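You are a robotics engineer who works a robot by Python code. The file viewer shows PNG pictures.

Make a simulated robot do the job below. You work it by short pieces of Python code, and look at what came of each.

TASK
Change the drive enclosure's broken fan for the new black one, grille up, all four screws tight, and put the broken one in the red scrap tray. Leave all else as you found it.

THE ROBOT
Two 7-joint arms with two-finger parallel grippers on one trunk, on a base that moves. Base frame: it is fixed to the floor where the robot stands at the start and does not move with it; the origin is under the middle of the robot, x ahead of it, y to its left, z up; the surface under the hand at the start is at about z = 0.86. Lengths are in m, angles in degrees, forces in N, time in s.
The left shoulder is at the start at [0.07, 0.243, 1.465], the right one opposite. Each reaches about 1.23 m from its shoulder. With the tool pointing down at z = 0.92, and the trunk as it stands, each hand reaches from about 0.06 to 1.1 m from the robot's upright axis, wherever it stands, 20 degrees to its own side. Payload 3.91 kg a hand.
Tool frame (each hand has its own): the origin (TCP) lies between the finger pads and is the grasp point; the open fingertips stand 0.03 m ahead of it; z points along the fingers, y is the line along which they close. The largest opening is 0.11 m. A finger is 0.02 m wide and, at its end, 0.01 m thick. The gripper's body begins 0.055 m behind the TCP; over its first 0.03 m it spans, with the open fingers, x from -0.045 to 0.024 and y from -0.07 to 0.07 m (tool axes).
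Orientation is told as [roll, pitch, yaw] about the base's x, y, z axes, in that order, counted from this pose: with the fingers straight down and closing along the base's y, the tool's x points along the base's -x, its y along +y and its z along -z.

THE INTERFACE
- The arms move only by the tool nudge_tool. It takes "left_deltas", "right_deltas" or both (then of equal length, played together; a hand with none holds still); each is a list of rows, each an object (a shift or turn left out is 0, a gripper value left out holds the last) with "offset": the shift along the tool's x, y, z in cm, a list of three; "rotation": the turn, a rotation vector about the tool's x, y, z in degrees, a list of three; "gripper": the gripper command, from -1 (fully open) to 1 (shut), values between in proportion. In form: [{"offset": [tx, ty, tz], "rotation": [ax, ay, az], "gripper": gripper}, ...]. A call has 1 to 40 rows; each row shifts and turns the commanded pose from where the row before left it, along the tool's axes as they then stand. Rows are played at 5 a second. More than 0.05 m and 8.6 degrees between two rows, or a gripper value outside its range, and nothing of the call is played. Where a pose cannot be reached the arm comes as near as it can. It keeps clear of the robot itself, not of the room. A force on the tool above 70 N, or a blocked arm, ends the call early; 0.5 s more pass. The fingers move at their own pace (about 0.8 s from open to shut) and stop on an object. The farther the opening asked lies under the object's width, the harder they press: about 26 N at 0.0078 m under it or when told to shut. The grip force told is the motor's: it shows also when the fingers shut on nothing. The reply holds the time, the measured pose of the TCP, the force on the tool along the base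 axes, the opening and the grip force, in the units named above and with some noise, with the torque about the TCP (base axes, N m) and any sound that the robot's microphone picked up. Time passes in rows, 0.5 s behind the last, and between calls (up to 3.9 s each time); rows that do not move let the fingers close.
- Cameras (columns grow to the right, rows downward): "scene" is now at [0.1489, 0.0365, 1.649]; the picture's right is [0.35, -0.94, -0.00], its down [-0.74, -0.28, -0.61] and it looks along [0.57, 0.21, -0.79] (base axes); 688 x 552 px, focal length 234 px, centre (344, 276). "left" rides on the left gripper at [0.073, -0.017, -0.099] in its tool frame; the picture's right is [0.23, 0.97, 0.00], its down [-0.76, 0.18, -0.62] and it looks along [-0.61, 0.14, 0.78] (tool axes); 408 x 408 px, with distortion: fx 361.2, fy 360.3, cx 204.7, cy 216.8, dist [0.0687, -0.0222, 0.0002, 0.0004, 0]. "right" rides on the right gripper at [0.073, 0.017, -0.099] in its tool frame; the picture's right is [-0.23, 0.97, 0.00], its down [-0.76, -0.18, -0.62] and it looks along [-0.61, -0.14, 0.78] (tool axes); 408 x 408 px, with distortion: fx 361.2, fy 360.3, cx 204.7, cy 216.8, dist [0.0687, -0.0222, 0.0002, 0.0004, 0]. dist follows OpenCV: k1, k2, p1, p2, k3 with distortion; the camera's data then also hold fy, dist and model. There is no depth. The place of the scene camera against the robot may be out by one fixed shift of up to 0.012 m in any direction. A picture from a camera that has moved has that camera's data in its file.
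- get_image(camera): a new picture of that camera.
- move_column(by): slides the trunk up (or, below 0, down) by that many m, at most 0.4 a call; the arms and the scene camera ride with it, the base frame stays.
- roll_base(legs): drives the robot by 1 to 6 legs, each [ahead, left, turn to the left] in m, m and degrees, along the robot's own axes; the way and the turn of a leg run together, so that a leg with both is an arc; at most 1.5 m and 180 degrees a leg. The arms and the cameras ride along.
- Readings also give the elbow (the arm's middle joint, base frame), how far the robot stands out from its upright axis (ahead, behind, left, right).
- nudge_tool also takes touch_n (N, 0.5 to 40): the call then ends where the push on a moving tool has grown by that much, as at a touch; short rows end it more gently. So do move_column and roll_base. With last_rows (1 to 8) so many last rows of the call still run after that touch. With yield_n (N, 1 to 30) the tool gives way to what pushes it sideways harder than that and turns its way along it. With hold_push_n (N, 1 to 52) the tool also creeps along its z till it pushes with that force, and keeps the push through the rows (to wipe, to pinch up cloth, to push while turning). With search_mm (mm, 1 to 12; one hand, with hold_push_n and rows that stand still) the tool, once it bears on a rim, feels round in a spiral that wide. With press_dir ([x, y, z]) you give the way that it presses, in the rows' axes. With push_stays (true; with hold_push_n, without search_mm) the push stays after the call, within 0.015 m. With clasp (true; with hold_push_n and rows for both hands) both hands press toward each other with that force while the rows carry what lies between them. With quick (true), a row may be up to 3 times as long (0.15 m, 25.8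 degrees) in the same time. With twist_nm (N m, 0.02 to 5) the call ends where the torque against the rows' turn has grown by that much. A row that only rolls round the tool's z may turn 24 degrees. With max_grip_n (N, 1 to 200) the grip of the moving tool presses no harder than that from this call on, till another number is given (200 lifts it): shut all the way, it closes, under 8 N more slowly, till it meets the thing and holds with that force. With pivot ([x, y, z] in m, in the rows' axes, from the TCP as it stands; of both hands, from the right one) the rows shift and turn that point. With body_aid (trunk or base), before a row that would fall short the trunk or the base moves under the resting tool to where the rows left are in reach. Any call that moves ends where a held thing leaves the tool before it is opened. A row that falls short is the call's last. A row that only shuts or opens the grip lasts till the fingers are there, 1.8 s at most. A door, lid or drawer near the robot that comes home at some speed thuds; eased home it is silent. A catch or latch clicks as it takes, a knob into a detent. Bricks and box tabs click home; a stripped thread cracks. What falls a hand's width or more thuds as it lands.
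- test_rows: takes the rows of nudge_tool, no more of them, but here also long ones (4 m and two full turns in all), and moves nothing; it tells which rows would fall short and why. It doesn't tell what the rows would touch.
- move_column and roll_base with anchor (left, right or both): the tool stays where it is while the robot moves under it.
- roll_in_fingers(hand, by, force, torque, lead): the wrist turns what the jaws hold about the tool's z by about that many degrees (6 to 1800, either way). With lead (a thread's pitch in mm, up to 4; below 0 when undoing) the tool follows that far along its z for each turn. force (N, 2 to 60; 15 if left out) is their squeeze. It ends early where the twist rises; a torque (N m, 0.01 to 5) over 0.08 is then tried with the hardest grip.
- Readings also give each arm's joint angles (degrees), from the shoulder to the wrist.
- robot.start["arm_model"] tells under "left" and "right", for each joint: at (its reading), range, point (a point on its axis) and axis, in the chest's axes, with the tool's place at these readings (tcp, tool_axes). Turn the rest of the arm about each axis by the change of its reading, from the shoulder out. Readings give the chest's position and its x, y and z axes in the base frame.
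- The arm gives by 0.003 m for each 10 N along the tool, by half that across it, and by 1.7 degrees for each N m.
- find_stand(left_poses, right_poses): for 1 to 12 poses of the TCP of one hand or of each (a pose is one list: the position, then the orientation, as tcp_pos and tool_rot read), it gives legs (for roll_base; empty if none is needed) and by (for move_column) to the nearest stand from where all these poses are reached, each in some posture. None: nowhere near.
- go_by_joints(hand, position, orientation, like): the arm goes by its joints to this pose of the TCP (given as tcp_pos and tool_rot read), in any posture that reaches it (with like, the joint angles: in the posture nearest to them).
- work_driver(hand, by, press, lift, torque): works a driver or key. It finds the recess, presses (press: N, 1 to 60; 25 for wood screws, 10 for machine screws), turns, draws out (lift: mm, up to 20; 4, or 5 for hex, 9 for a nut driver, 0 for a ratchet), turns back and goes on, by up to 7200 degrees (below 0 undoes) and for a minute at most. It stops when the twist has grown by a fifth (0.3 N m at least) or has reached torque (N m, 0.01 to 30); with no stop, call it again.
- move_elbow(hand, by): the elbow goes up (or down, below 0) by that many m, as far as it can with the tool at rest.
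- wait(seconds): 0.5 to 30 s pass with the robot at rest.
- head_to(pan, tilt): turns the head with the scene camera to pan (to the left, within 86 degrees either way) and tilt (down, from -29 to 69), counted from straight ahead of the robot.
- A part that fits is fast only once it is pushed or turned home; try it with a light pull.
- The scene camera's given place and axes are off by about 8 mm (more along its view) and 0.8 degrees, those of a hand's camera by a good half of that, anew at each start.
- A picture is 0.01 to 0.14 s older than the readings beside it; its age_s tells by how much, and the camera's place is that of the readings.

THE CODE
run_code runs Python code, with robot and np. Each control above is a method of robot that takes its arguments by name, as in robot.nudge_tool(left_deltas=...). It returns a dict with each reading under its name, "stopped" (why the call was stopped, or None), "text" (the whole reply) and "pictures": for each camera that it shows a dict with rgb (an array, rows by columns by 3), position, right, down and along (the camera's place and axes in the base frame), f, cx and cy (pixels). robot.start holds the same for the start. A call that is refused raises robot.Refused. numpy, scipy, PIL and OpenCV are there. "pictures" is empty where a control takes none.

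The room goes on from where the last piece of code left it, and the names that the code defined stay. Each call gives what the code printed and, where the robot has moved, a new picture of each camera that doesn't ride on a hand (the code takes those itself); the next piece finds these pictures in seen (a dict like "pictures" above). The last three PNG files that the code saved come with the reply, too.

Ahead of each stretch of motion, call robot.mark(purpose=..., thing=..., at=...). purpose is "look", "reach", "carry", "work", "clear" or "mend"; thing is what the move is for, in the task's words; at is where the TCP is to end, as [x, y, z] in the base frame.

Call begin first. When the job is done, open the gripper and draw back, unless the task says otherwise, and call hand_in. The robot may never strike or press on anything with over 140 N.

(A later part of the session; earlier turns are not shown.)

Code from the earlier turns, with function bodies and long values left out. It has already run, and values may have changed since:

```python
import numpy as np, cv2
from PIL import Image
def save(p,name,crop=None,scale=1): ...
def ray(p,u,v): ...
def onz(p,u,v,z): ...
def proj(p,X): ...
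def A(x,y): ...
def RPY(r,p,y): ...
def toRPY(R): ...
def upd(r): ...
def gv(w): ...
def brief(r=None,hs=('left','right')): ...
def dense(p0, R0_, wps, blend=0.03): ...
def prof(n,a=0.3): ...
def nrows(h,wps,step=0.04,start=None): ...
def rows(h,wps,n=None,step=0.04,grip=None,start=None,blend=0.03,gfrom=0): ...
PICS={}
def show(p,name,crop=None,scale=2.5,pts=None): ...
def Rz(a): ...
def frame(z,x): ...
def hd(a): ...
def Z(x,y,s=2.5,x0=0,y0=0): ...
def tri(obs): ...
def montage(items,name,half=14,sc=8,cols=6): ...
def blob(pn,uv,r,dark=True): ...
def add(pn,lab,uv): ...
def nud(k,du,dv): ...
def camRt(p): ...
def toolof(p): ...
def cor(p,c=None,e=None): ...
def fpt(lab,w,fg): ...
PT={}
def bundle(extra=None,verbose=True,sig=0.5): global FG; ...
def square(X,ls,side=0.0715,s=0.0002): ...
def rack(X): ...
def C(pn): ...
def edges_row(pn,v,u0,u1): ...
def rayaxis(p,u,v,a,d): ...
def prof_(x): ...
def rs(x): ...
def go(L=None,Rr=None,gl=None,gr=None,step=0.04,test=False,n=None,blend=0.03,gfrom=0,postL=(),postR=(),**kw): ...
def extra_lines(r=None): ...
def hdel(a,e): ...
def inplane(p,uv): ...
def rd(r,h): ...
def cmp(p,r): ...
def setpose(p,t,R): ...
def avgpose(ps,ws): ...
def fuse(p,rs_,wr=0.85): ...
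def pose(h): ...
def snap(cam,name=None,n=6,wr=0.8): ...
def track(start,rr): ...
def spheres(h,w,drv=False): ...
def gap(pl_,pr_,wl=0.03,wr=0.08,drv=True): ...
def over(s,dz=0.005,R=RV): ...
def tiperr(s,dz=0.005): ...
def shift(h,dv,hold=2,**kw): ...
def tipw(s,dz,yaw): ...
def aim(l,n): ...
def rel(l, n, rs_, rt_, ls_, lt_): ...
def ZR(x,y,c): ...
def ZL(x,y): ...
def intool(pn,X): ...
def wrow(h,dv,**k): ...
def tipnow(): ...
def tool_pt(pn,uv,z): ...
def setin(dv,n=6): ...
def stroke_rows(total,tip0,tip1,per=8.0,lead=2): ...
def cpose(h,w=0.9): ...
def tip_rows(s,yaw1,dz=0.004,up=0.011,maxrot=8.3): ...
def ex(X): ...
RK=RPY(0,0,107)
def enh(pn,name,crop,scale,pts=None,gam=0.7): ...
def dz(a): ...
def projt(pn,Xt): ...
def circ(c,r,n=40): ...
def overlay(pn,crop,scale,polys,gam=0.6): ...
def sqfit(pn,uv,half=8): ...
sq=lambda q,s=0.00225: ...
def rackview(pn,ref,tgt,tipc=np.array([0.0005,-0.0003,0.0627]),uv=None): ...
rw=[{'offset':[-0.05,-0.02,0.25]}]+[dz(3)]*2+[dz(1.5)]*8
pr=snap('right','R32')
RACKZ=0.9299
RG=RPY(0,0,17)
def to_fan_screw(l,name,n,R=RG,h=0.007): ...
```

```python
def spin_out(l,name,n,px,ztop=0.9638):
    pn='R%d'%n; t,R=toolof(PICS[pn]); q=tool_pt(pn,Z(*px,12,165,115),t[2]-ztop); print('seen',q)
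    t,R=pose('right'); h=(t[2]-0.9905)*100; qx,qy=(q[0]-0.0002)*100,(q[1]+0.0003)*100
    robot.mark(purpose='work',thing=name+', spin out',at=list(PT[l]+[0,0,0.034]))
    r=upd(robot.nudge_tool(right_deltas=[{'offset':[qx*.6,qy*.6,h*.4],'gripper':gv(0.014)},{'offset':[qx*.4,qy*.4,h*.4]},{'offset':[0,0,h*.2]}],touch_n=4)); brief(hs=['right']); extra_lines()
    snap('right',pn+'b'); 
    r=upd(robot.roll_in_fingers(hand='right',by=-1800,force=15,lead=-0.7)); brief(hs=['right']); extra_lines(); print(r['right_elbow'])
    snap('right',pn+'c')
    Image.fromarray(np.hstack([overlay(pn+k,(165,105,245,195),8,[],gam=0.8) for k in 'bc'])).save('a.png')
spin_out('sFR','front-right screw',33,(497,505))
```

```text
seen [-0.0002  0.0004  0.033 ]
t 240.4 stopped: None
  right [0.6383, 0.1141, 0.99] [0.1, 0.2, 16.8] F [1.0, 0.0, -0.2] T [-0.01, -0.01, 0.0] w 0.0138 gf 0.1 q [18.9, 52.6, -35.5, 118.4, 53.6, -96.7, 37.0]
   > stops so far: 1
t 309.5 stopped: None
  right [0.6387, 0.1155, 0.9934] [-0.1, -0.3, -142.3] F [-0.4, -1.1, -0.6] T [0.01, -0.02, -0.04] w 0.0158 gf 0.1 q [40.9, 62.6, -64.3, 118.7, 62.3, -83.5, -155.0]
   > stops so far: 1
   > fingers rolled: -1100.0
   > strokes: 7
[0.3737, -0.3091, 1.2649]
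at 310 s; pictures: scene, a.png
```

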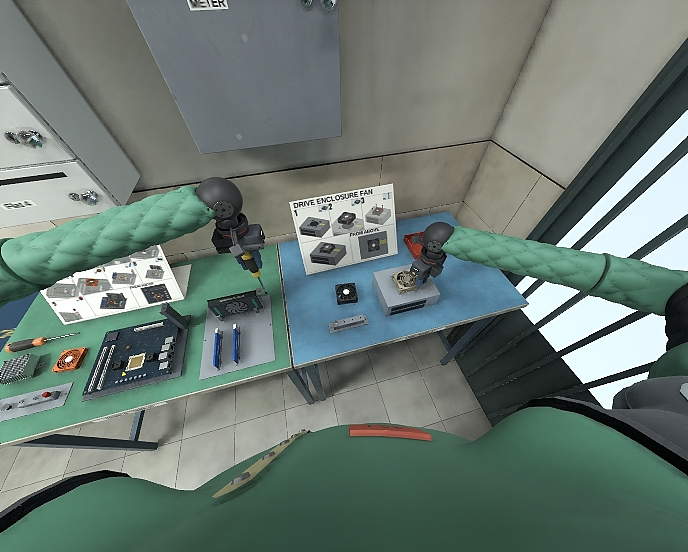

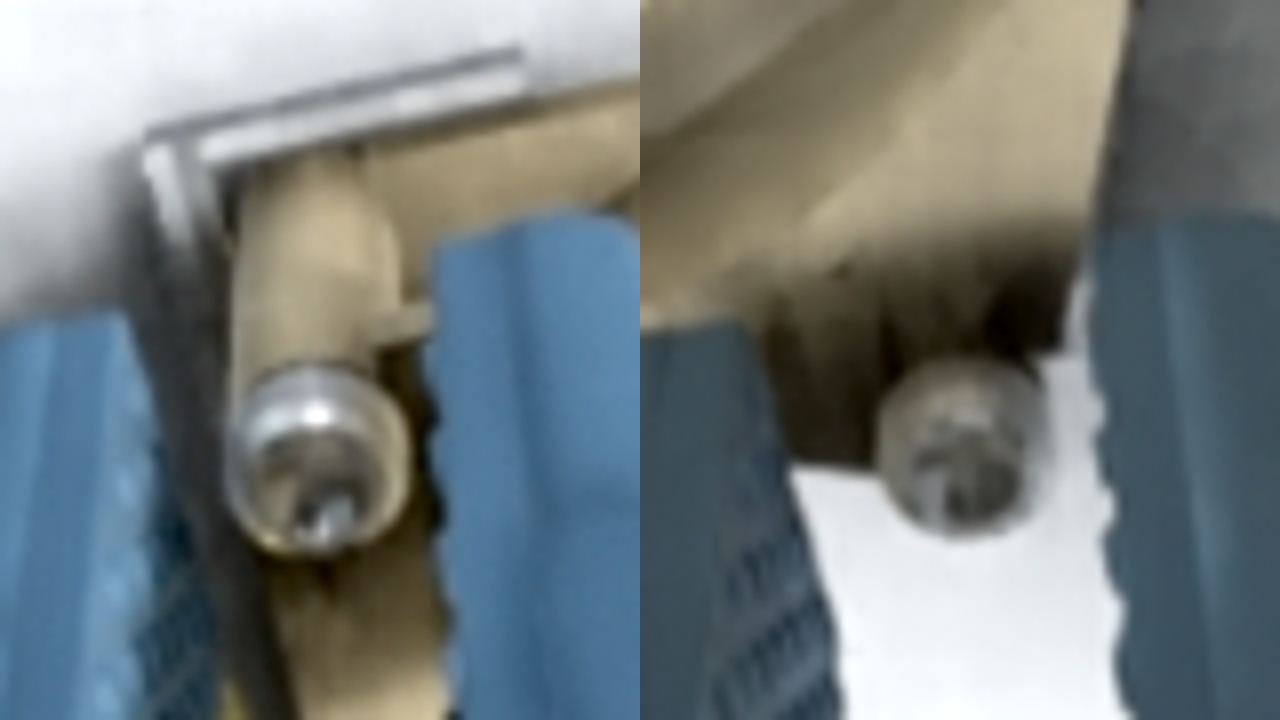

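```python
r=upd(robot.roll_in_fingers(hand='right',by=-900,force=15,lead=-0.7)); brief(hs=['right']); extra_lines(); print(r['right_elbow'])
snap('right','R34'); Image.fromarray(overlay('R34',(165,105,245,195),8,[],gam=0.8)).save('a.png')
```

```text
t 325.0 stopped: it has come off its thread and is still held
  right [0.6392, 0.1127, 1.0005] [0.1, -0.4, -141.9] F [-0.4, 0.2, -0.8] T [0.0, 0.0, 0.01] w 0.0078 gf 13.3 q [41.2, 62.9, -64.2, 119.1, 62.6, -83.8, -155.2]
   > stops so far: 1
   > fingers rolled: -180.0
   > strokes: 2
   > stopped: it has come off its thread and is still held
[0.3706, -0.3128, 1.2692]
at 325 s; pictures: scene, a.png
```

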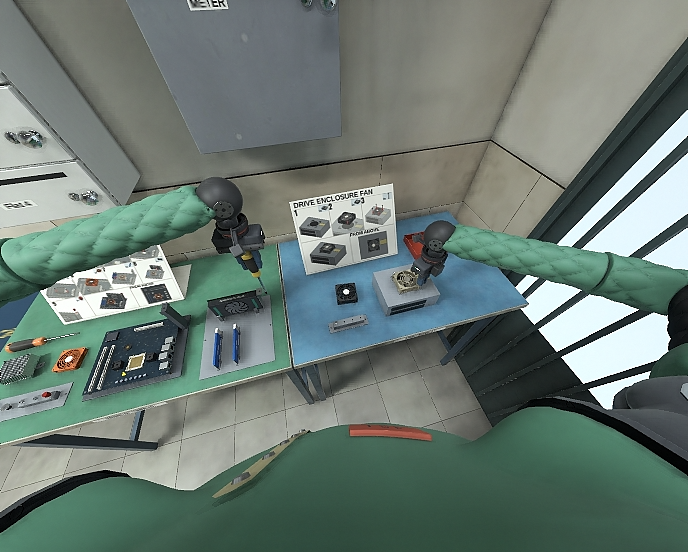

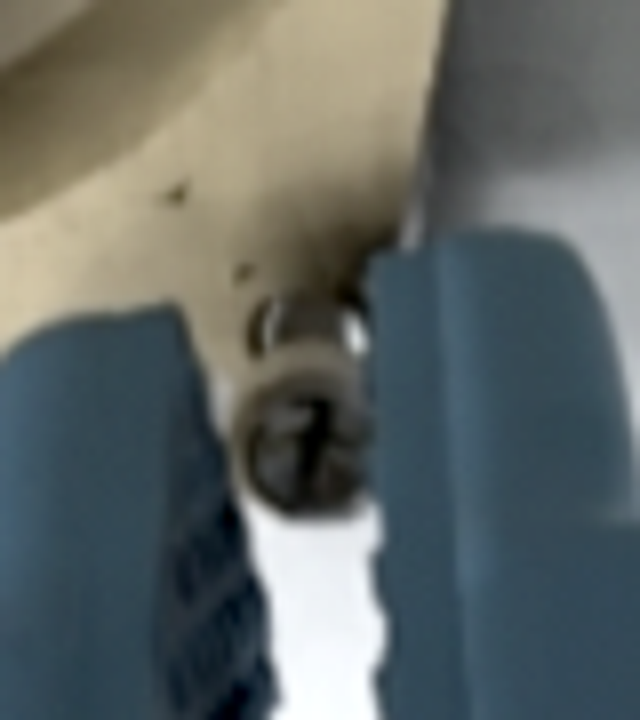

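```python
def to_rack(hole,ref,name,n,via=(0.555,0.30,1.025)):
    t,R=pose('right'); pe=PT[hole]+[0,0,0.0627+0.004]
    top=np.r_[t[:2],1.034]
    up=rows('right',[(top,R)],5)
    Rw=[(np.array(via),RPY(0,0,140)),(pe+[0,0,0.022],RK),(pe,RK)]
    rw=up+rows('right',Rw,start=(top,R),step=0.043,blend=0.02)+[{},{}]
    robot.mark(purpose='carry',thing=name+', to the rack',at=list(pe))
    r=upd(robot.nudge_tool(right_deltas=rw)); brief(hs=['right']); extra_lines(); print(pe,len(rw))
    snap('right','R%d'%n); return rackview('R%d'%n,ref,hole)
q1=to_rack('h2','h3','front-right screw',35)
```

```text
t 331.5 stopped: None
  right [0.5189, 0.3818, 0.9509] [0.0, -0.1, 107.4] F [0.2, 0.2, 0.5] T [0.02, -0.01, 0.0] w 0.0078 gf 13.5 q [30.1, 32.5, -62.0, 120.4, 42.3, -102.3, -27.8]
   > stops so far: 1
[0.5204 0.3814 0.9525] 28
[183.867   55.7659] 10.51025771526937 [ 0.0314 -0.0019  0.0655] [ 0.0013 -0.0022  0.0656]
at 332 s; pictures: scene, a.png
```

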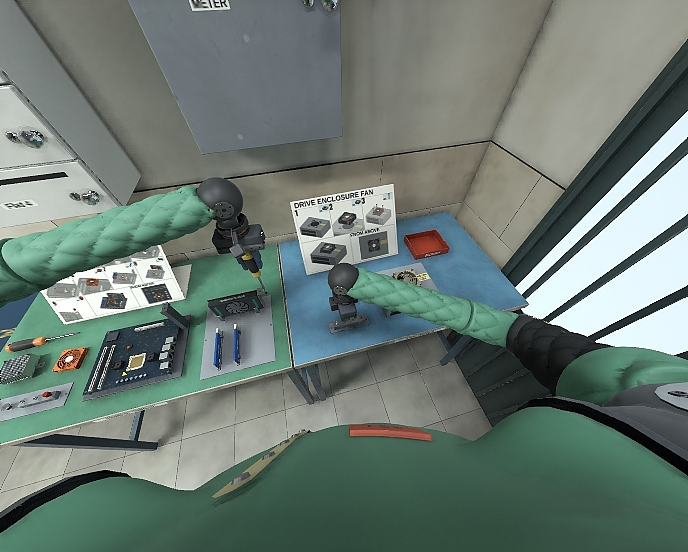

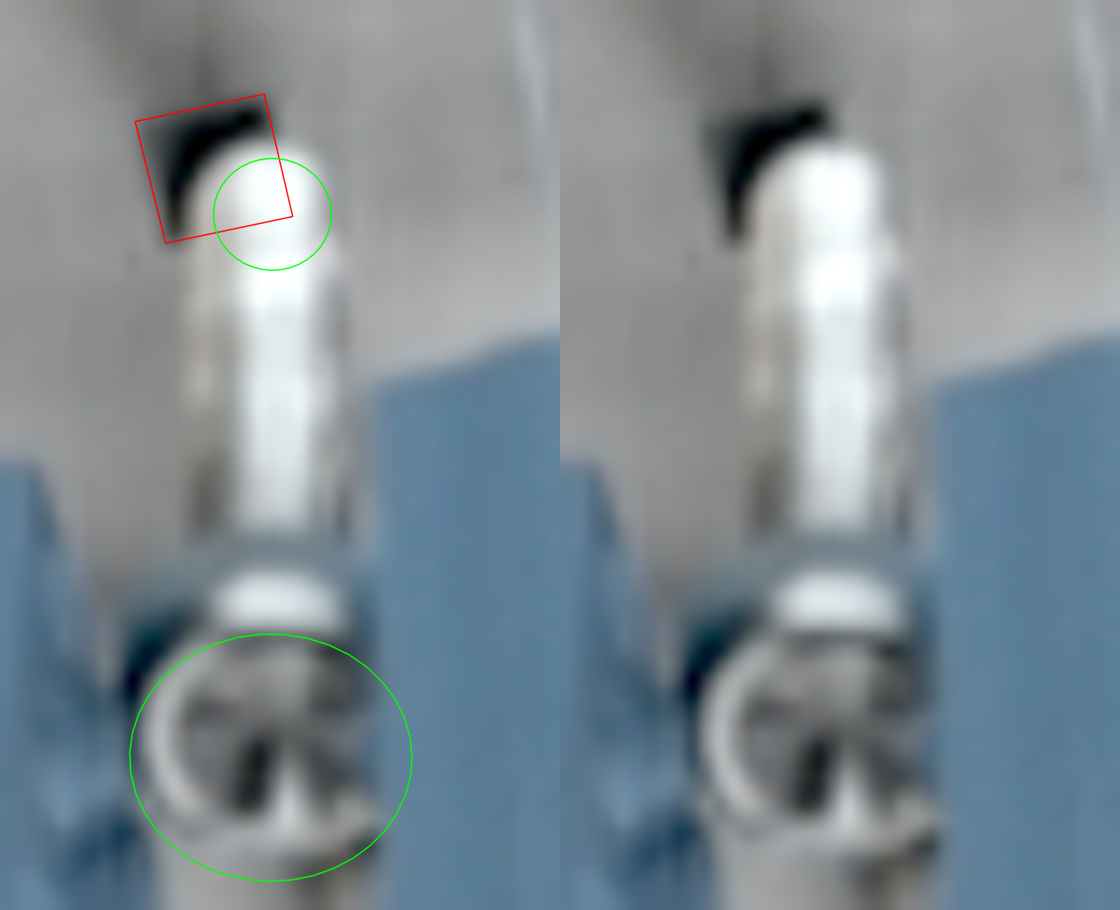

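```python
def ZT(x,y): return Z(x,y,14,185,110)
print(tool_pt('R30',ZT(275,222),0.0627))
tp=tool_pt('R35',ZT(257,203),0.0635); print(tp,q1)
def lower_in(tp,q1,depth=0.0184):
    d_=(q1-tp)*100; g_=max(d_[2]*10,0.5)
    rw=[{'offset':[d_[0],d_[1],0]},{}]+[dz((g_+2)/4)]*4+[dz(3)]*int((depth*1000-5)/3)+[dz(1.3)]*6
    r=upd(robot.nudge_tool(right_deltas=rw,touch_n=2.5)); brief(hs=['right']); extra_lines()
lower_in(tp,q1)
snap('right','R36'); q1=rackview('R36','h3','h2',tp)
```

```text
[ 0.0002 -0.0003  0.0627]
[ 0.0007 -0.0008  0.0635] [ 0.0013 -0.0022  0.0656]
t 333.6 stopped: stopped in row 8 (right hand): the force on the tool changed by as much as was asked; the commanded pose now lies on the row's line, as far along as the tool got
  right [0.5208, 0.3816, 0.9469] [0.1, -0.1, 107.4] F [0.2, -0.2, 0.8] T [0.02, 0.04, 0.02] w 0.0078 gf 13.3 q [30.1, 32.5, -62.0, 120.0, 42.2, -102.0, -28.1]
   > stops so far: 1
   > stopped in row 8 (right hand): the force on the tool changed by as much as was asked; the commanded pose now lies on the row's line, as far along as the tool got
[189.5437  58.8176] 10.454088105386488 [0.0307 0.0005 0.0615] [0.0006 0.0003 0.0616]
at 334 s; pictures: scene, a.png
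```

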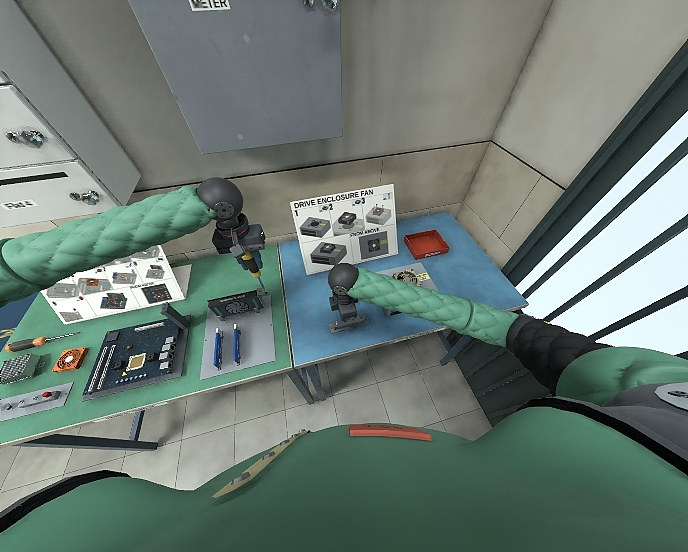

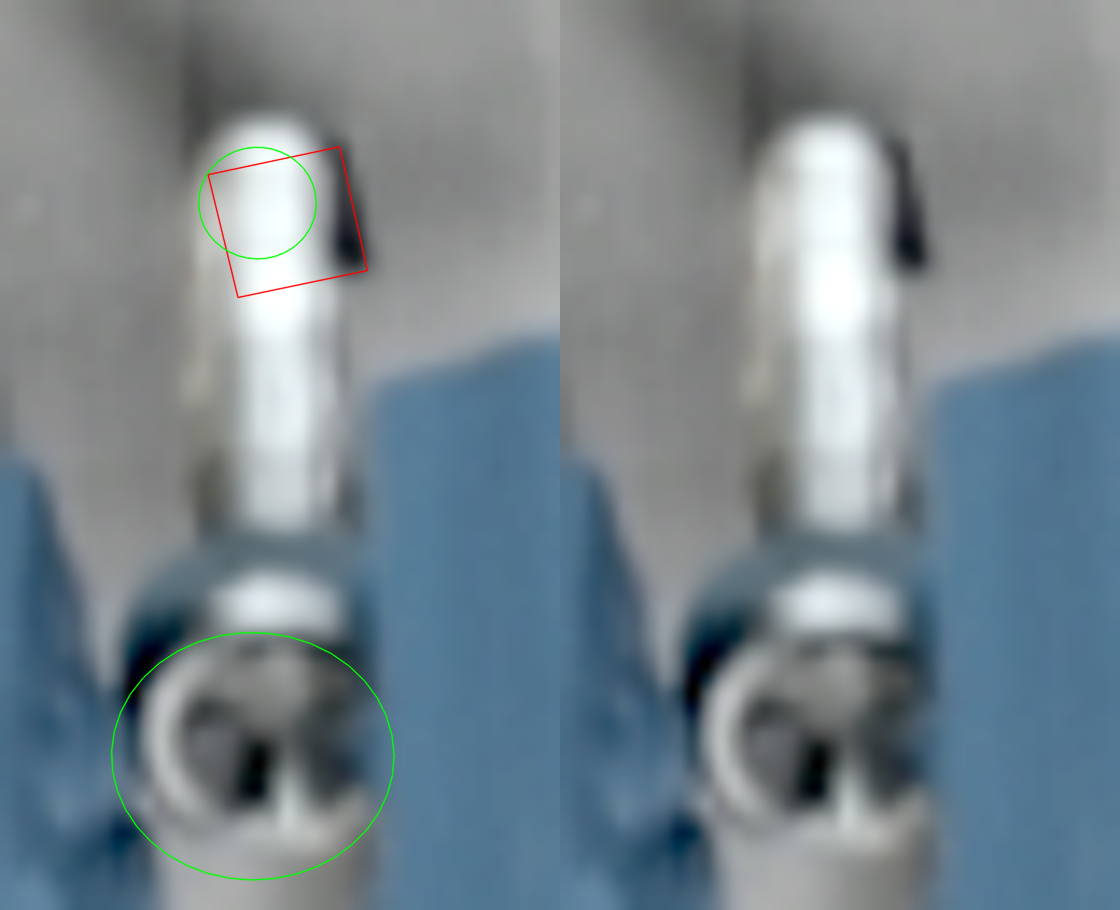

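```python
tp=tool_pt('R36',ZT(262,176),0.0617); print(tp,q1)
d_=(q1-tp)*100*0.62
rw=[{'offset':[0,0,-0.12],'gripper':1},{'offset':[d_[0],d_[1],0]},{},{}]
r=upd(robot.nudge_tool(right_deltas=rw)); brief(hs=['right'])
snap('right','R37'); q1=rackview('R37','h3','h2',tp)
```

```text
[ 0.0023 -0.0002  0.0617] [0.0006 0.0003 0.0616]
t 334.4 stopped: None
  right [0.5205, 0.3836, 0.9491] [0.0, -0.1, 107.4] F [0.5, -0.5, -0.1] T [-0.01, 0.0, 0.0] w 0.0078 gf 14.1 q [30.1, 32.4, -62.1, 120.2, 42.2, -102.2, -27.9]
[186.6425  55.1422] 10.499163415836161 [ 0.0319 -0.0005  0.0635] [ 0.0018 -0.0008  0.0635]
at 334 s; pictures: scene, a.png
```

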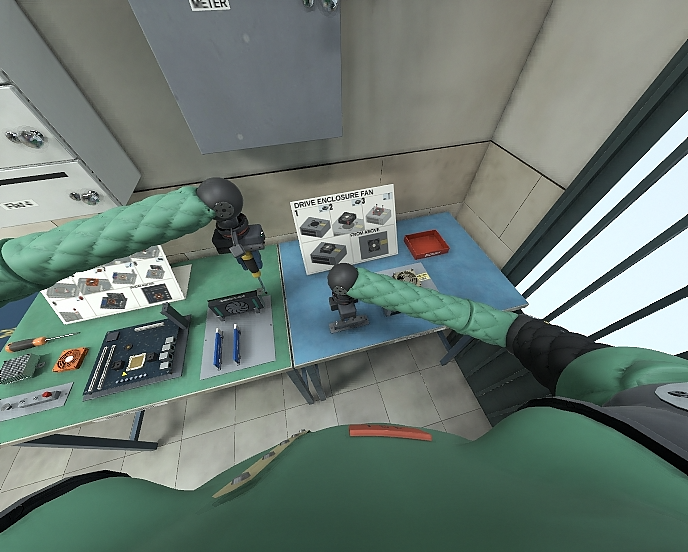

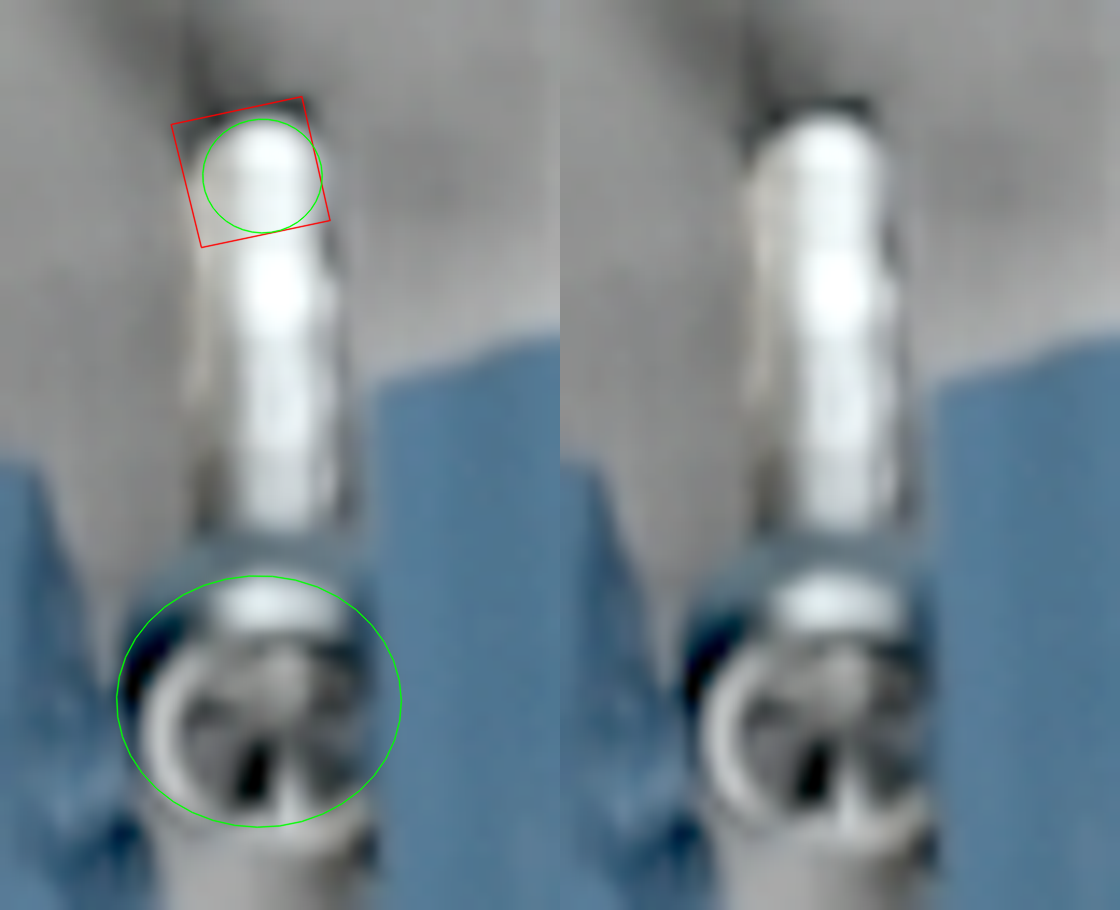

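```python
r=upd(robot.nudge_tool(right_deltas=[{'gripper':1}]+[{}]*3,hold_push_n=4,search_mm=2,max_grip_n=200)); brief(hs=['right']); extra_lines()
snap('right','R38'); q1=rackview('R38','h3','h2',tp)
```

```text
t 342.3 stopped: stopped in row 4 (right hand): it sank and bears again, or is held from two sides; the commanded pose is now the measured one
  right [0.5222, 0.3844, 0.9302] [0.7, 0.1, 106.8] F [-1.7, 1.1, 1.7] T [0.01, 0.11, -0.05] w 0.0078 gf 13.4 q [29.5, 32.4, -62.6, 118.4, 41.6, -100.7, -28.4]
   > the right tool went since the first touch: [0.0018, -0.0005, 0.0001]
   > stops so far: 1
   > stopped in row 4 (right hand): it sank and bears again, or is held from two sides; the commanded pose is now the measured one
[188.3196  71.5431] 11.53082824431966 [0.0307 0.0006 0.0444] [0.0006 0.0007 0.0444]
at 342 s; pictures: scene, a.png
```

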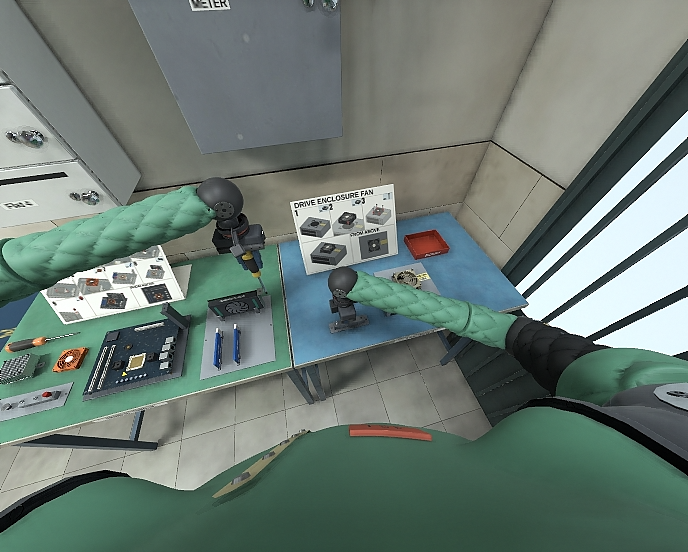

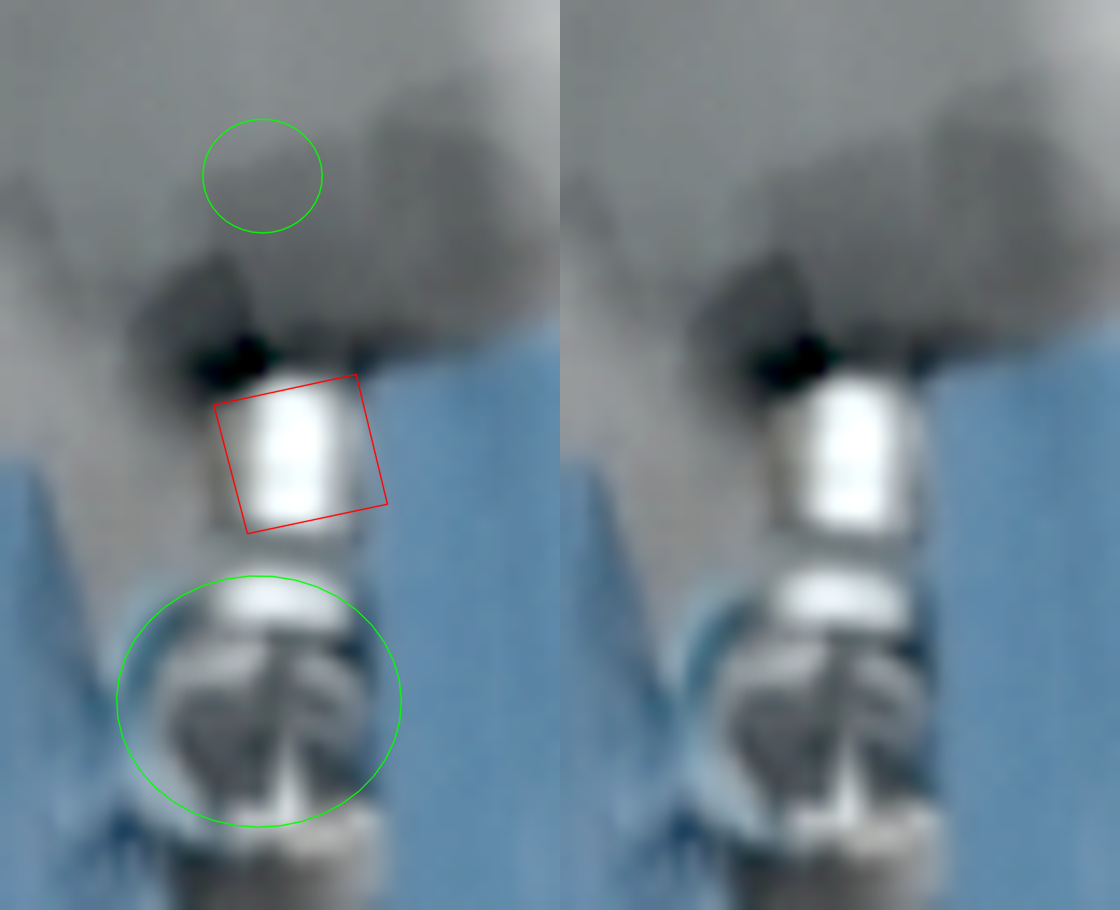

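```python
to_fan_screw('sBR','back-right screw',39)
```

```text
t 347.9 stopped: None
  right [0.7046, 0.1325, 0.9982] [0.1, -0.7, 17.0] F [-0.4, 0.3, 0.6] T [-0.02, -0.01, -0.04] w 0.0181 gf 0.1 q [25.2, 47.8, -36.6, 110.9, 52.9, -98.3, 33.1]
   > stops so far: 1
[0.7063 0.1344 0.9971] [0.3526, -0.2312, 1.1372] 22
predicted [-0.0018  0.0013  0.0346]
at 348 s; pictures: scene, a.png
```

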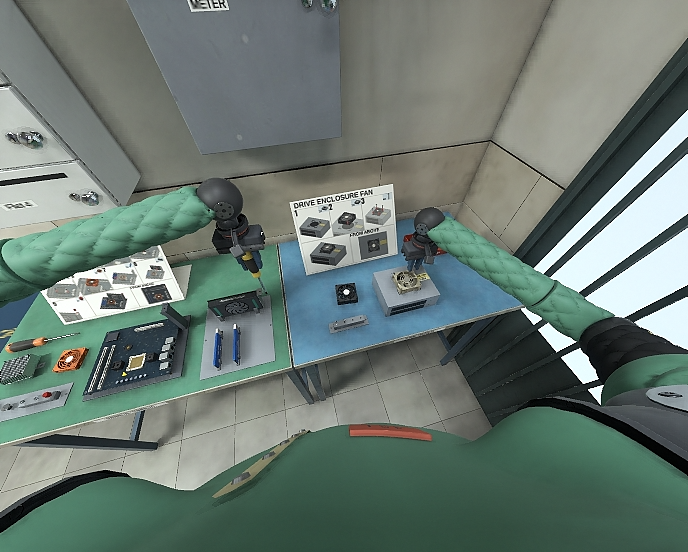

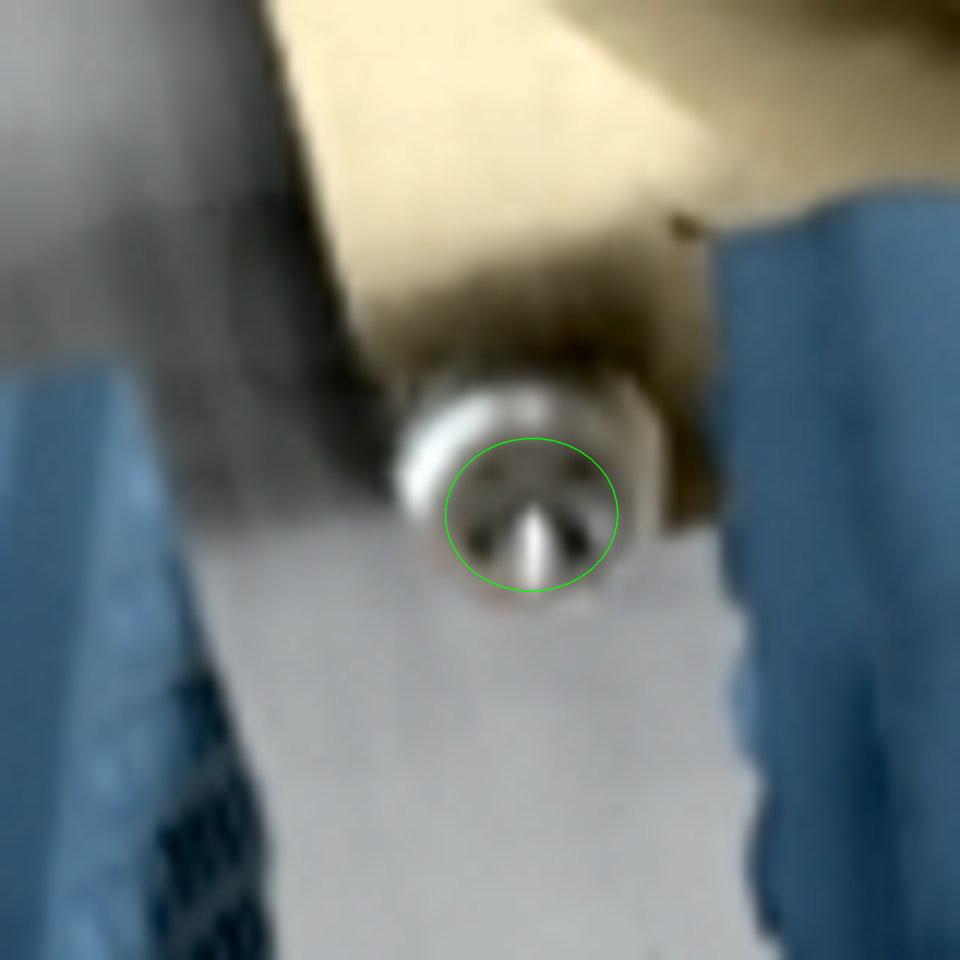

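```python
def spin_out(l,name,n,px,ztop=0.9637):
    pn='R%d'%n; t,R=toolof(PICS[pn]); q=tool_pt(pn,Z(*px,12,165,115),t[2]-ztop); print('seen',q)
    t,R=pose('right'); s=t+R@(q-[0.0002,-0.0003,0]); RV_=RPY(0,0,toRPY(R)[2])
    tg=np.r_[t[:2]+(s[:2]-t[:2])*0.85,0.9905]
    robot.mark(purpose='work',thing=name+', spin out',at=list(PT[l]+[0,0,0.034]))
    r=go(Rr=[(tg,RV_)],n=4,gr=gv(0.014),touch_n=4); brief(hs=['right']); extra_lines()
    snap('right',pn+'b')
    for k in range(2):
        r=upd(robot.roll_in_fingers(hand='right',by=-1800 if k==0 else -720,force=15,lead=-0.7)); brief(hs=['right']); extra_lines()
        if r['stopped']: break
    snap('right',pn+'c')
    Image.fromarray(np.hstack([overlay(pn+k,(165,105,245,195),8,[],gam=0.8) for k in 'bc'])).save('a.png')
spin_out('sBR','back-right screw',39,(533,520))
```

```text
seen [-0.0019  0.0013  0.0345]
t 349.1 stopped: None
  right [0.7074, 0.1343, 0.9901] [-0.1, -0.1, 17.0] F [-0.2, -1.1, 0.1] T [-0.01, 0.0, 0.03] w 0.0139 gf 0.0 q [25.5, 47.2, -37.3, 109.9, 52.5, -98.5, 32.8]
   > stops so far: 1
t 418.9 stopped: None
  right [0.7071, 0.1344, 0.9939] [-0.3, -0.4, -152.1] F [-1.0, 0.3, 0.4] T [-0.01, 0.0, -0.02] w 0.0157 gf 0.1 q [44.7, 57.0, -64.1, 110.0, 63.8, -85.2, -149.4]
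   > stops so far: 1
   > fingers rolled: -1090.0
   > strokes: 7
t 446.1 stopped: it has come off its thread and is still held
  right [0.7046, 0.135, 1.0003] [-0.7, -0.8, -151.4] F [0.2, 0.5, -0.1] T [-0.02, 0.0, 0.01] w 0.0074 gf 20.6 q [45.0, 57.1, -63.8, 110.4, 64.6, -85.8, -149.9]
   > stops so far: 1
   > fingers rolled: -360.0
   > strokes: 3
   > stopped: it has come off its thread and is still held
at 446 s; pictures: scene, a.png
```

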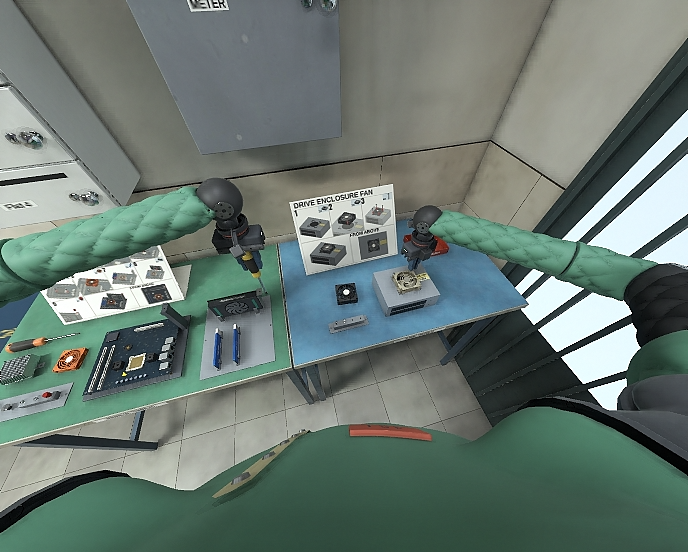

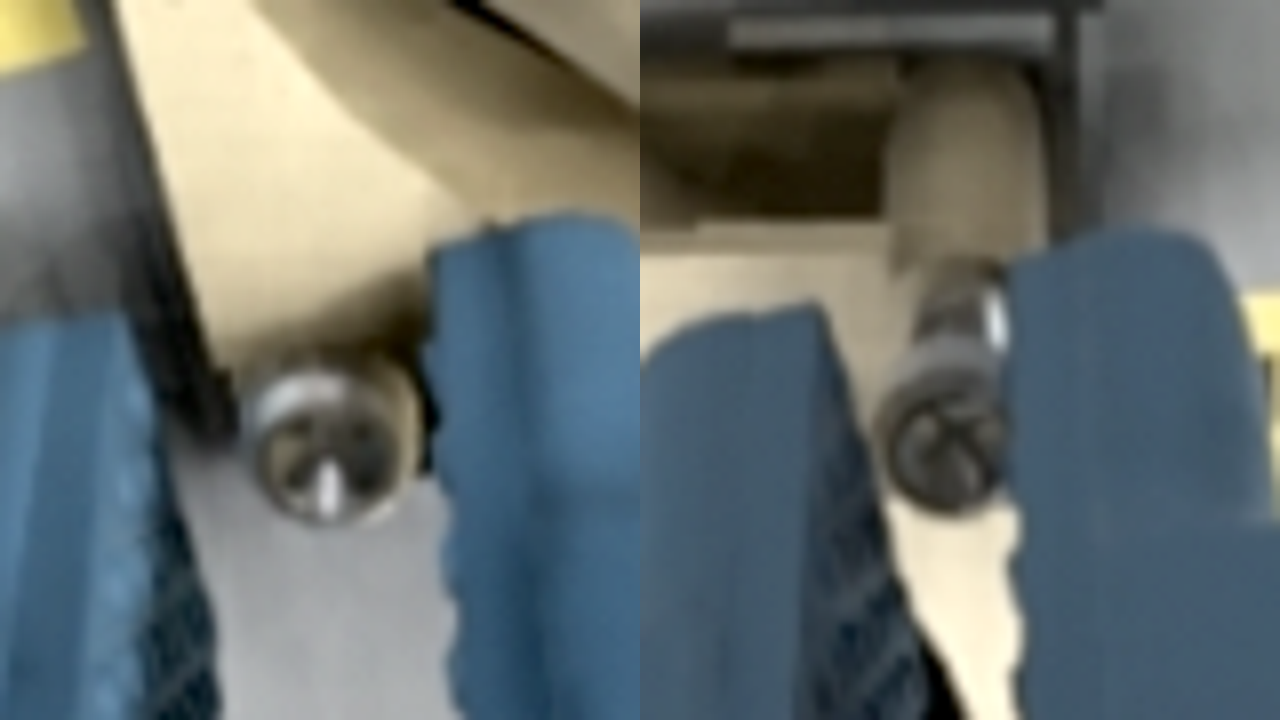

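```python
def to_rack(l,hole,ref,name,n,via=(0.56,0.28,1.025)):
    t,R=pose('right'); pe=PT[hole]+[0,0,0.0627+0.004]; RV_=RPY(0,0,toRPY(R)[2])
    xy=t[:2]+0.7*(PT[l][:2]-t[:2]); top=np.r_[xy,1.035]
    up=rows('right',[(np.r_[xy,t[2]+0.006],RV_),(top,RV_)],6,blend=0.003)
    Rw=[(np.array(via),RPY(0,0,135)),(pe+[0,0,0.022],RK),(pe,RK)]
    rw=up+rows('right',Rw,start=(top,RV_),step=0.043,blend=0.02)+[{},{}]
    robot.mark(purpose='carry',thing=name+', to the rack',at=list(pe))
    r=upd(robot.nudge_tool(right_deltas=rw)); brief(hs=['right']); extra_lines(); print(pe,len(rw))
    snap('right','R%d'%n)
    if ref: return rackview('R%d'%n,ref,hole)
q1=to_rack('sBR','h3','h4','back-right screw',40)
```

```text
t 452.5 stopped: None
  right [0.5308, 0.3515, 0.9523] [0.1, 0.3, 106.9] F [-0.6, 0.5, -0.7] T [0.01, -0.05, 0.0] w 0.0074 gf 21.2 q [29.0, 35.3, -59.9, 121.0, 43.0, -101.8, -29.7]
   > stops so far: 1
[0.5291 0.3526 0.9525] 27
[188.8706  60.9296] 10.834587135109414 [ 0.0287 -0.0005  0.0665] [-0.0014 -0.0004  0.0664]
at 453 s; pictures: scene, a.png
```

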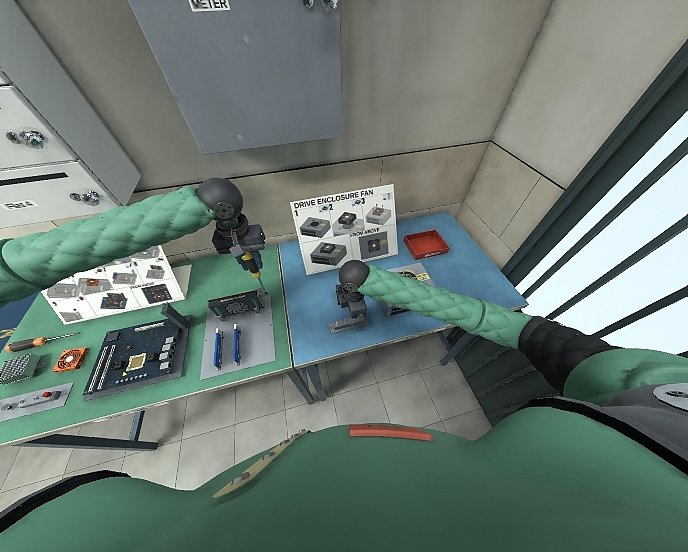

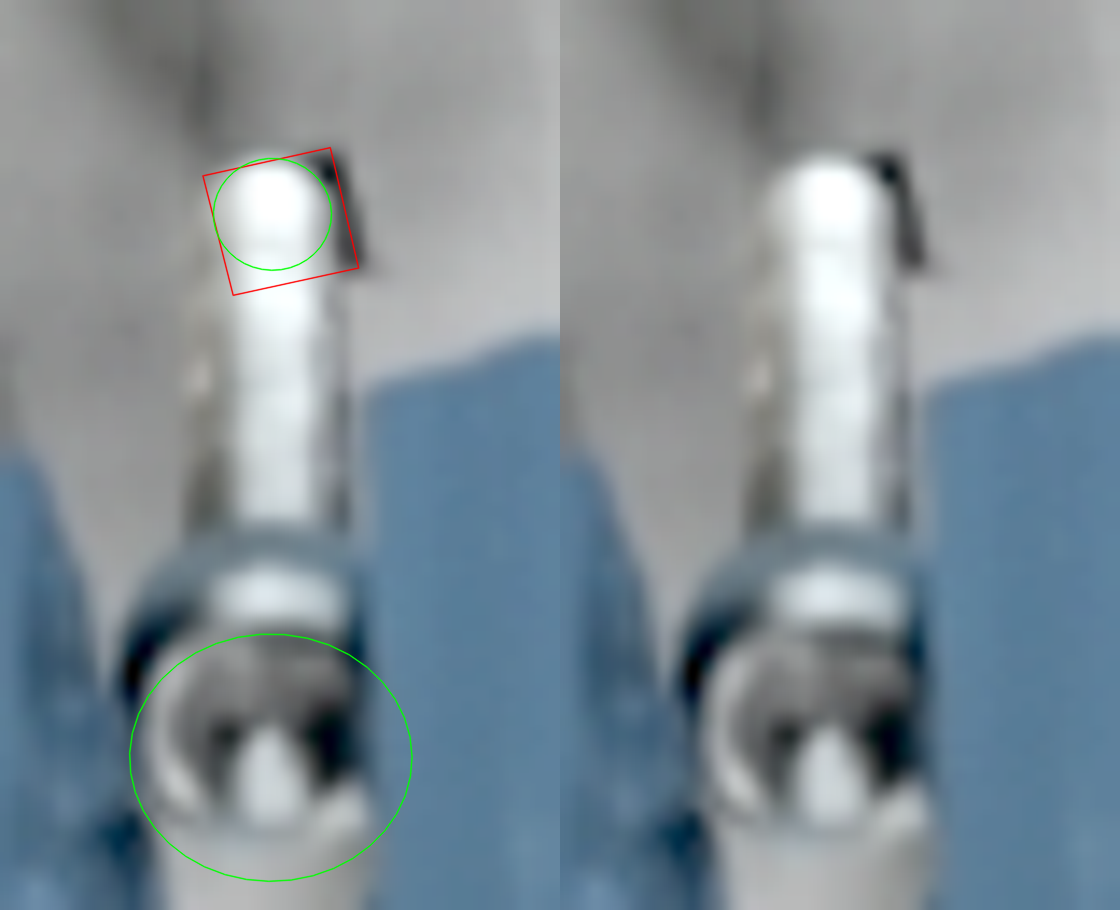

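```python
def approach(tp,q1,gapmm=1.5,gain=0.68):
    d_=(q1-tp)*100; h=max(d_[2]-gapmm/10,0)
    r=upd(robot.nudge_tool(right_deltas=[{'offset':[d_[0]*gain,d_[1]*gain,h*0.6]},{'offset':[0,0,h*0.4]},{}])); brief(hs=['right'])
tp=tool_pt('R40',ZT(265,215),0.0625); print(tp)
approach(tp,q1)
snap('right','R41'); q1=rackview('R41','h4','h3',tp)
```

```text
[ 0.0006 -0.0005  0.0625]
t 453.2 stopped: None
  right [0.5293, 0.3534, 0.9481] [0.2, 0.3, 106.9] F [1.1, -0.5, -1.1] T [-0.03, 0.01, 0.02] w 0.0074 gf 20.6 q [28.9, 35.1, -60.0, 120.8, 42.8, -101.6, -29.8]
[188.8948  59.0618] 10.682213133024208 [0.0304 0.0001 0.0626] [0.0003 0.0001 0.0624]
at 453 s; pictures: scene, a.png
```

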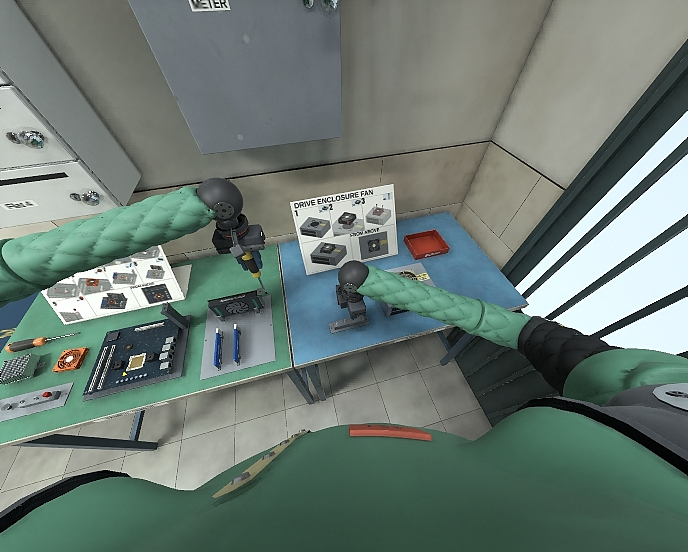

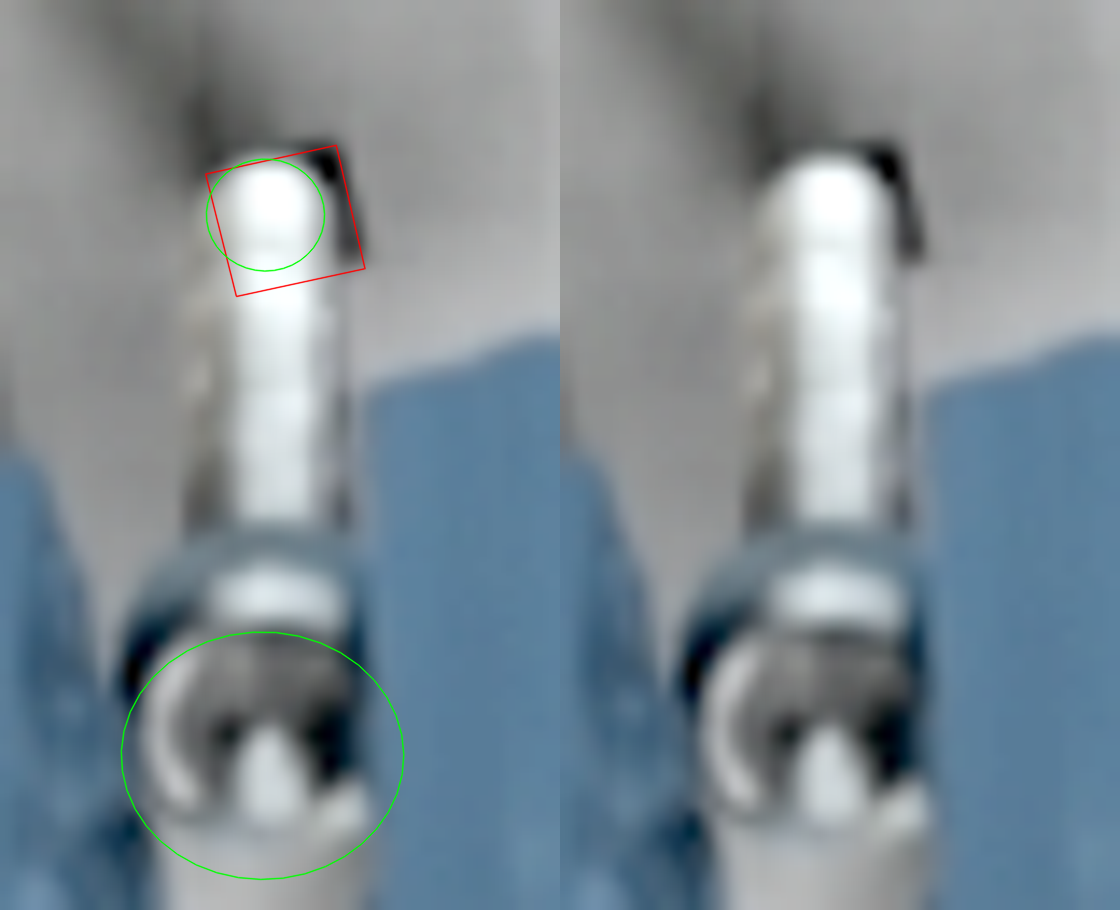

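```python
def slide_in(tp,q1,ztop,zbot,gain=0.8):
    d_=(q1-tp)*100*gain
    r=upd(robot.nudge_tool(right_deltas=[{'offset':[d_[0]/4,d_[1]/4,0]}]*4+[{}]*2,hold_push_n=3)); brief(hs=['right']); extra_lines()
    z=r['right_tcp_pos'][2]
    if z<ztop-0.0025:
        n=max(int((z-zbot-0.002)/0.003),0)
        r=upd(robot.nudge_tool(right_deltas=[dz(3)]*n+[dz(1.4)]*6,touch_n=4)); brief(hs=['right']); return True
    return False
ok=slide_in(tp,q1,0.948,RACKZ); print(ok)
snap('right','R42'); q1=rackview('R42','h4','h3',tp)
```

```text
t 454.9 stopped: None
  right [0.5294, 0.3531, 0.9435] [0.2, 0.3, 106.9] F [0.2, -0.9, 0.4] T [0.02, 0.07, 0.01] w 0.0074 gf 20.7 q [28.7, 35.1, -60.3, 120.3, 42.4, -101.1, -30.0]
   > stops so far: 1
t 457.1 stopped: stopped in row 8 (right hand): the force on the tool changed by as much as was asked; the commanded pose now lies on the row's line, as far along as the tool got
  right [0.5293, 0.3533, 0.9302] [0.2, 0.3, 106.9] F [0.2, 0.1, 1.5] T [0.0, 0.01, 0.0] w 0.0074 gf 20.7 q [28.2, 35.0, -60.8, 119.3, 41.6, -99.9, -30.3]
True
[185.614   71.7522] 11.708860004176437 [ 0.0308 -0.0005  0.0446] [ 0.0007 -0.0004  0.0444]
at 457 s; pictures: scene, a.png
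```

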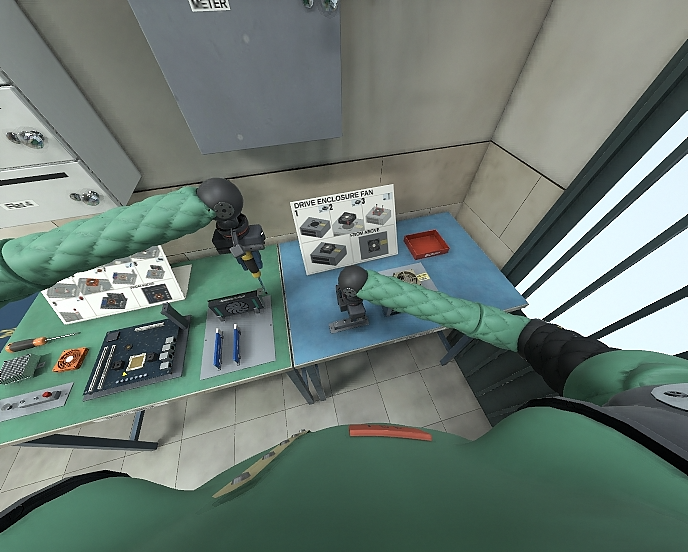

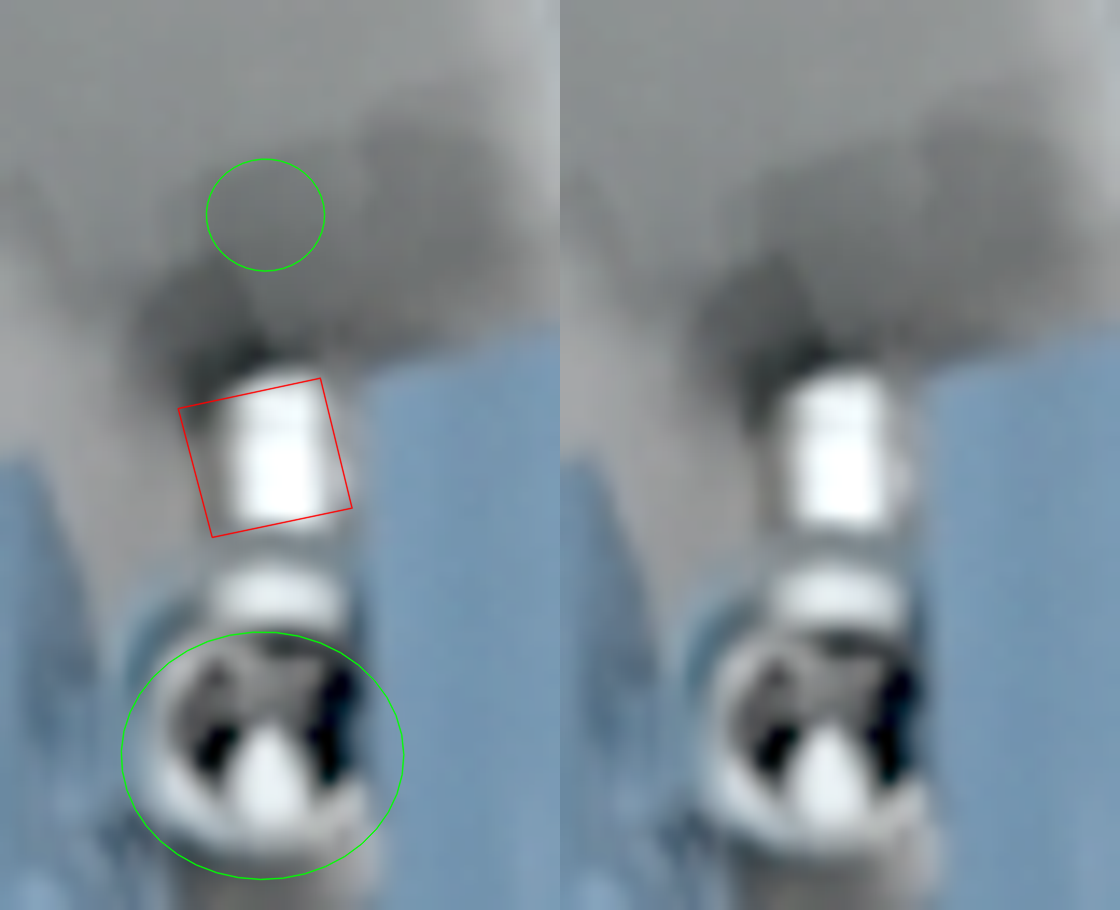

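```python
def to_fan_screw(l,name,n,R=RG,h=0.007):
    t,R_=cpose('right',0); pg=np.r_[PT[l][:2],0.9901+h]
    robot.mark(purpose='reach',thing=name,at=list(pg))
    Rw=[(t+[0,0,0.035],R_),(np.r_[0.575,0.29,1.01],RPY(0,0,70)),(pg+[0,0,0.014],R),(pg,R)]
    rw=[{'gripper':gv(0.018)},{}]+rows('right',Rw,step=0.042,blend=0.025,start=(t,R_))+[{},{}]
    r=upd(robot.nudge_tool(right_deltas=rw)); brief(hs=['right']); extra_lines(); print(pg,r['right_elbow'],len(rw))
    pn='R%d'%n; snap('right',pn); t,R_=pose('right'); q=R_.T@(PT[l]+[0,0,0.0004]-t); print('predicted',q)
    Image.fromarray(overlay(pn,(165,115,245,195),12,[(projt(pn,circ(q,0.003)),(0,255,0))],gam=0.8)).save('a.png')
to_fan_screw('sBL','back-left screw',43)
```

```text
t 462.2 stopped: None
  right [0.686, 0.2031, 0.9969] [0.1, -0.4, 17.1] F [-0.3, 0.2, 0.6] T [0.0, 0.01, 0.02] w 0.0178 gf 0.0 q [25.8, 41.2, -38.2, 112.3, 48.8, -102.8, 37.2]
   > stops so far: 1
[0.6855 0.2028 0.9971] [0.3689, -0.1844, 1.0992] 22
predicted [ 0.0008 -0.0002  0.0331]
at 462 s; pictures: scene, a.png
```

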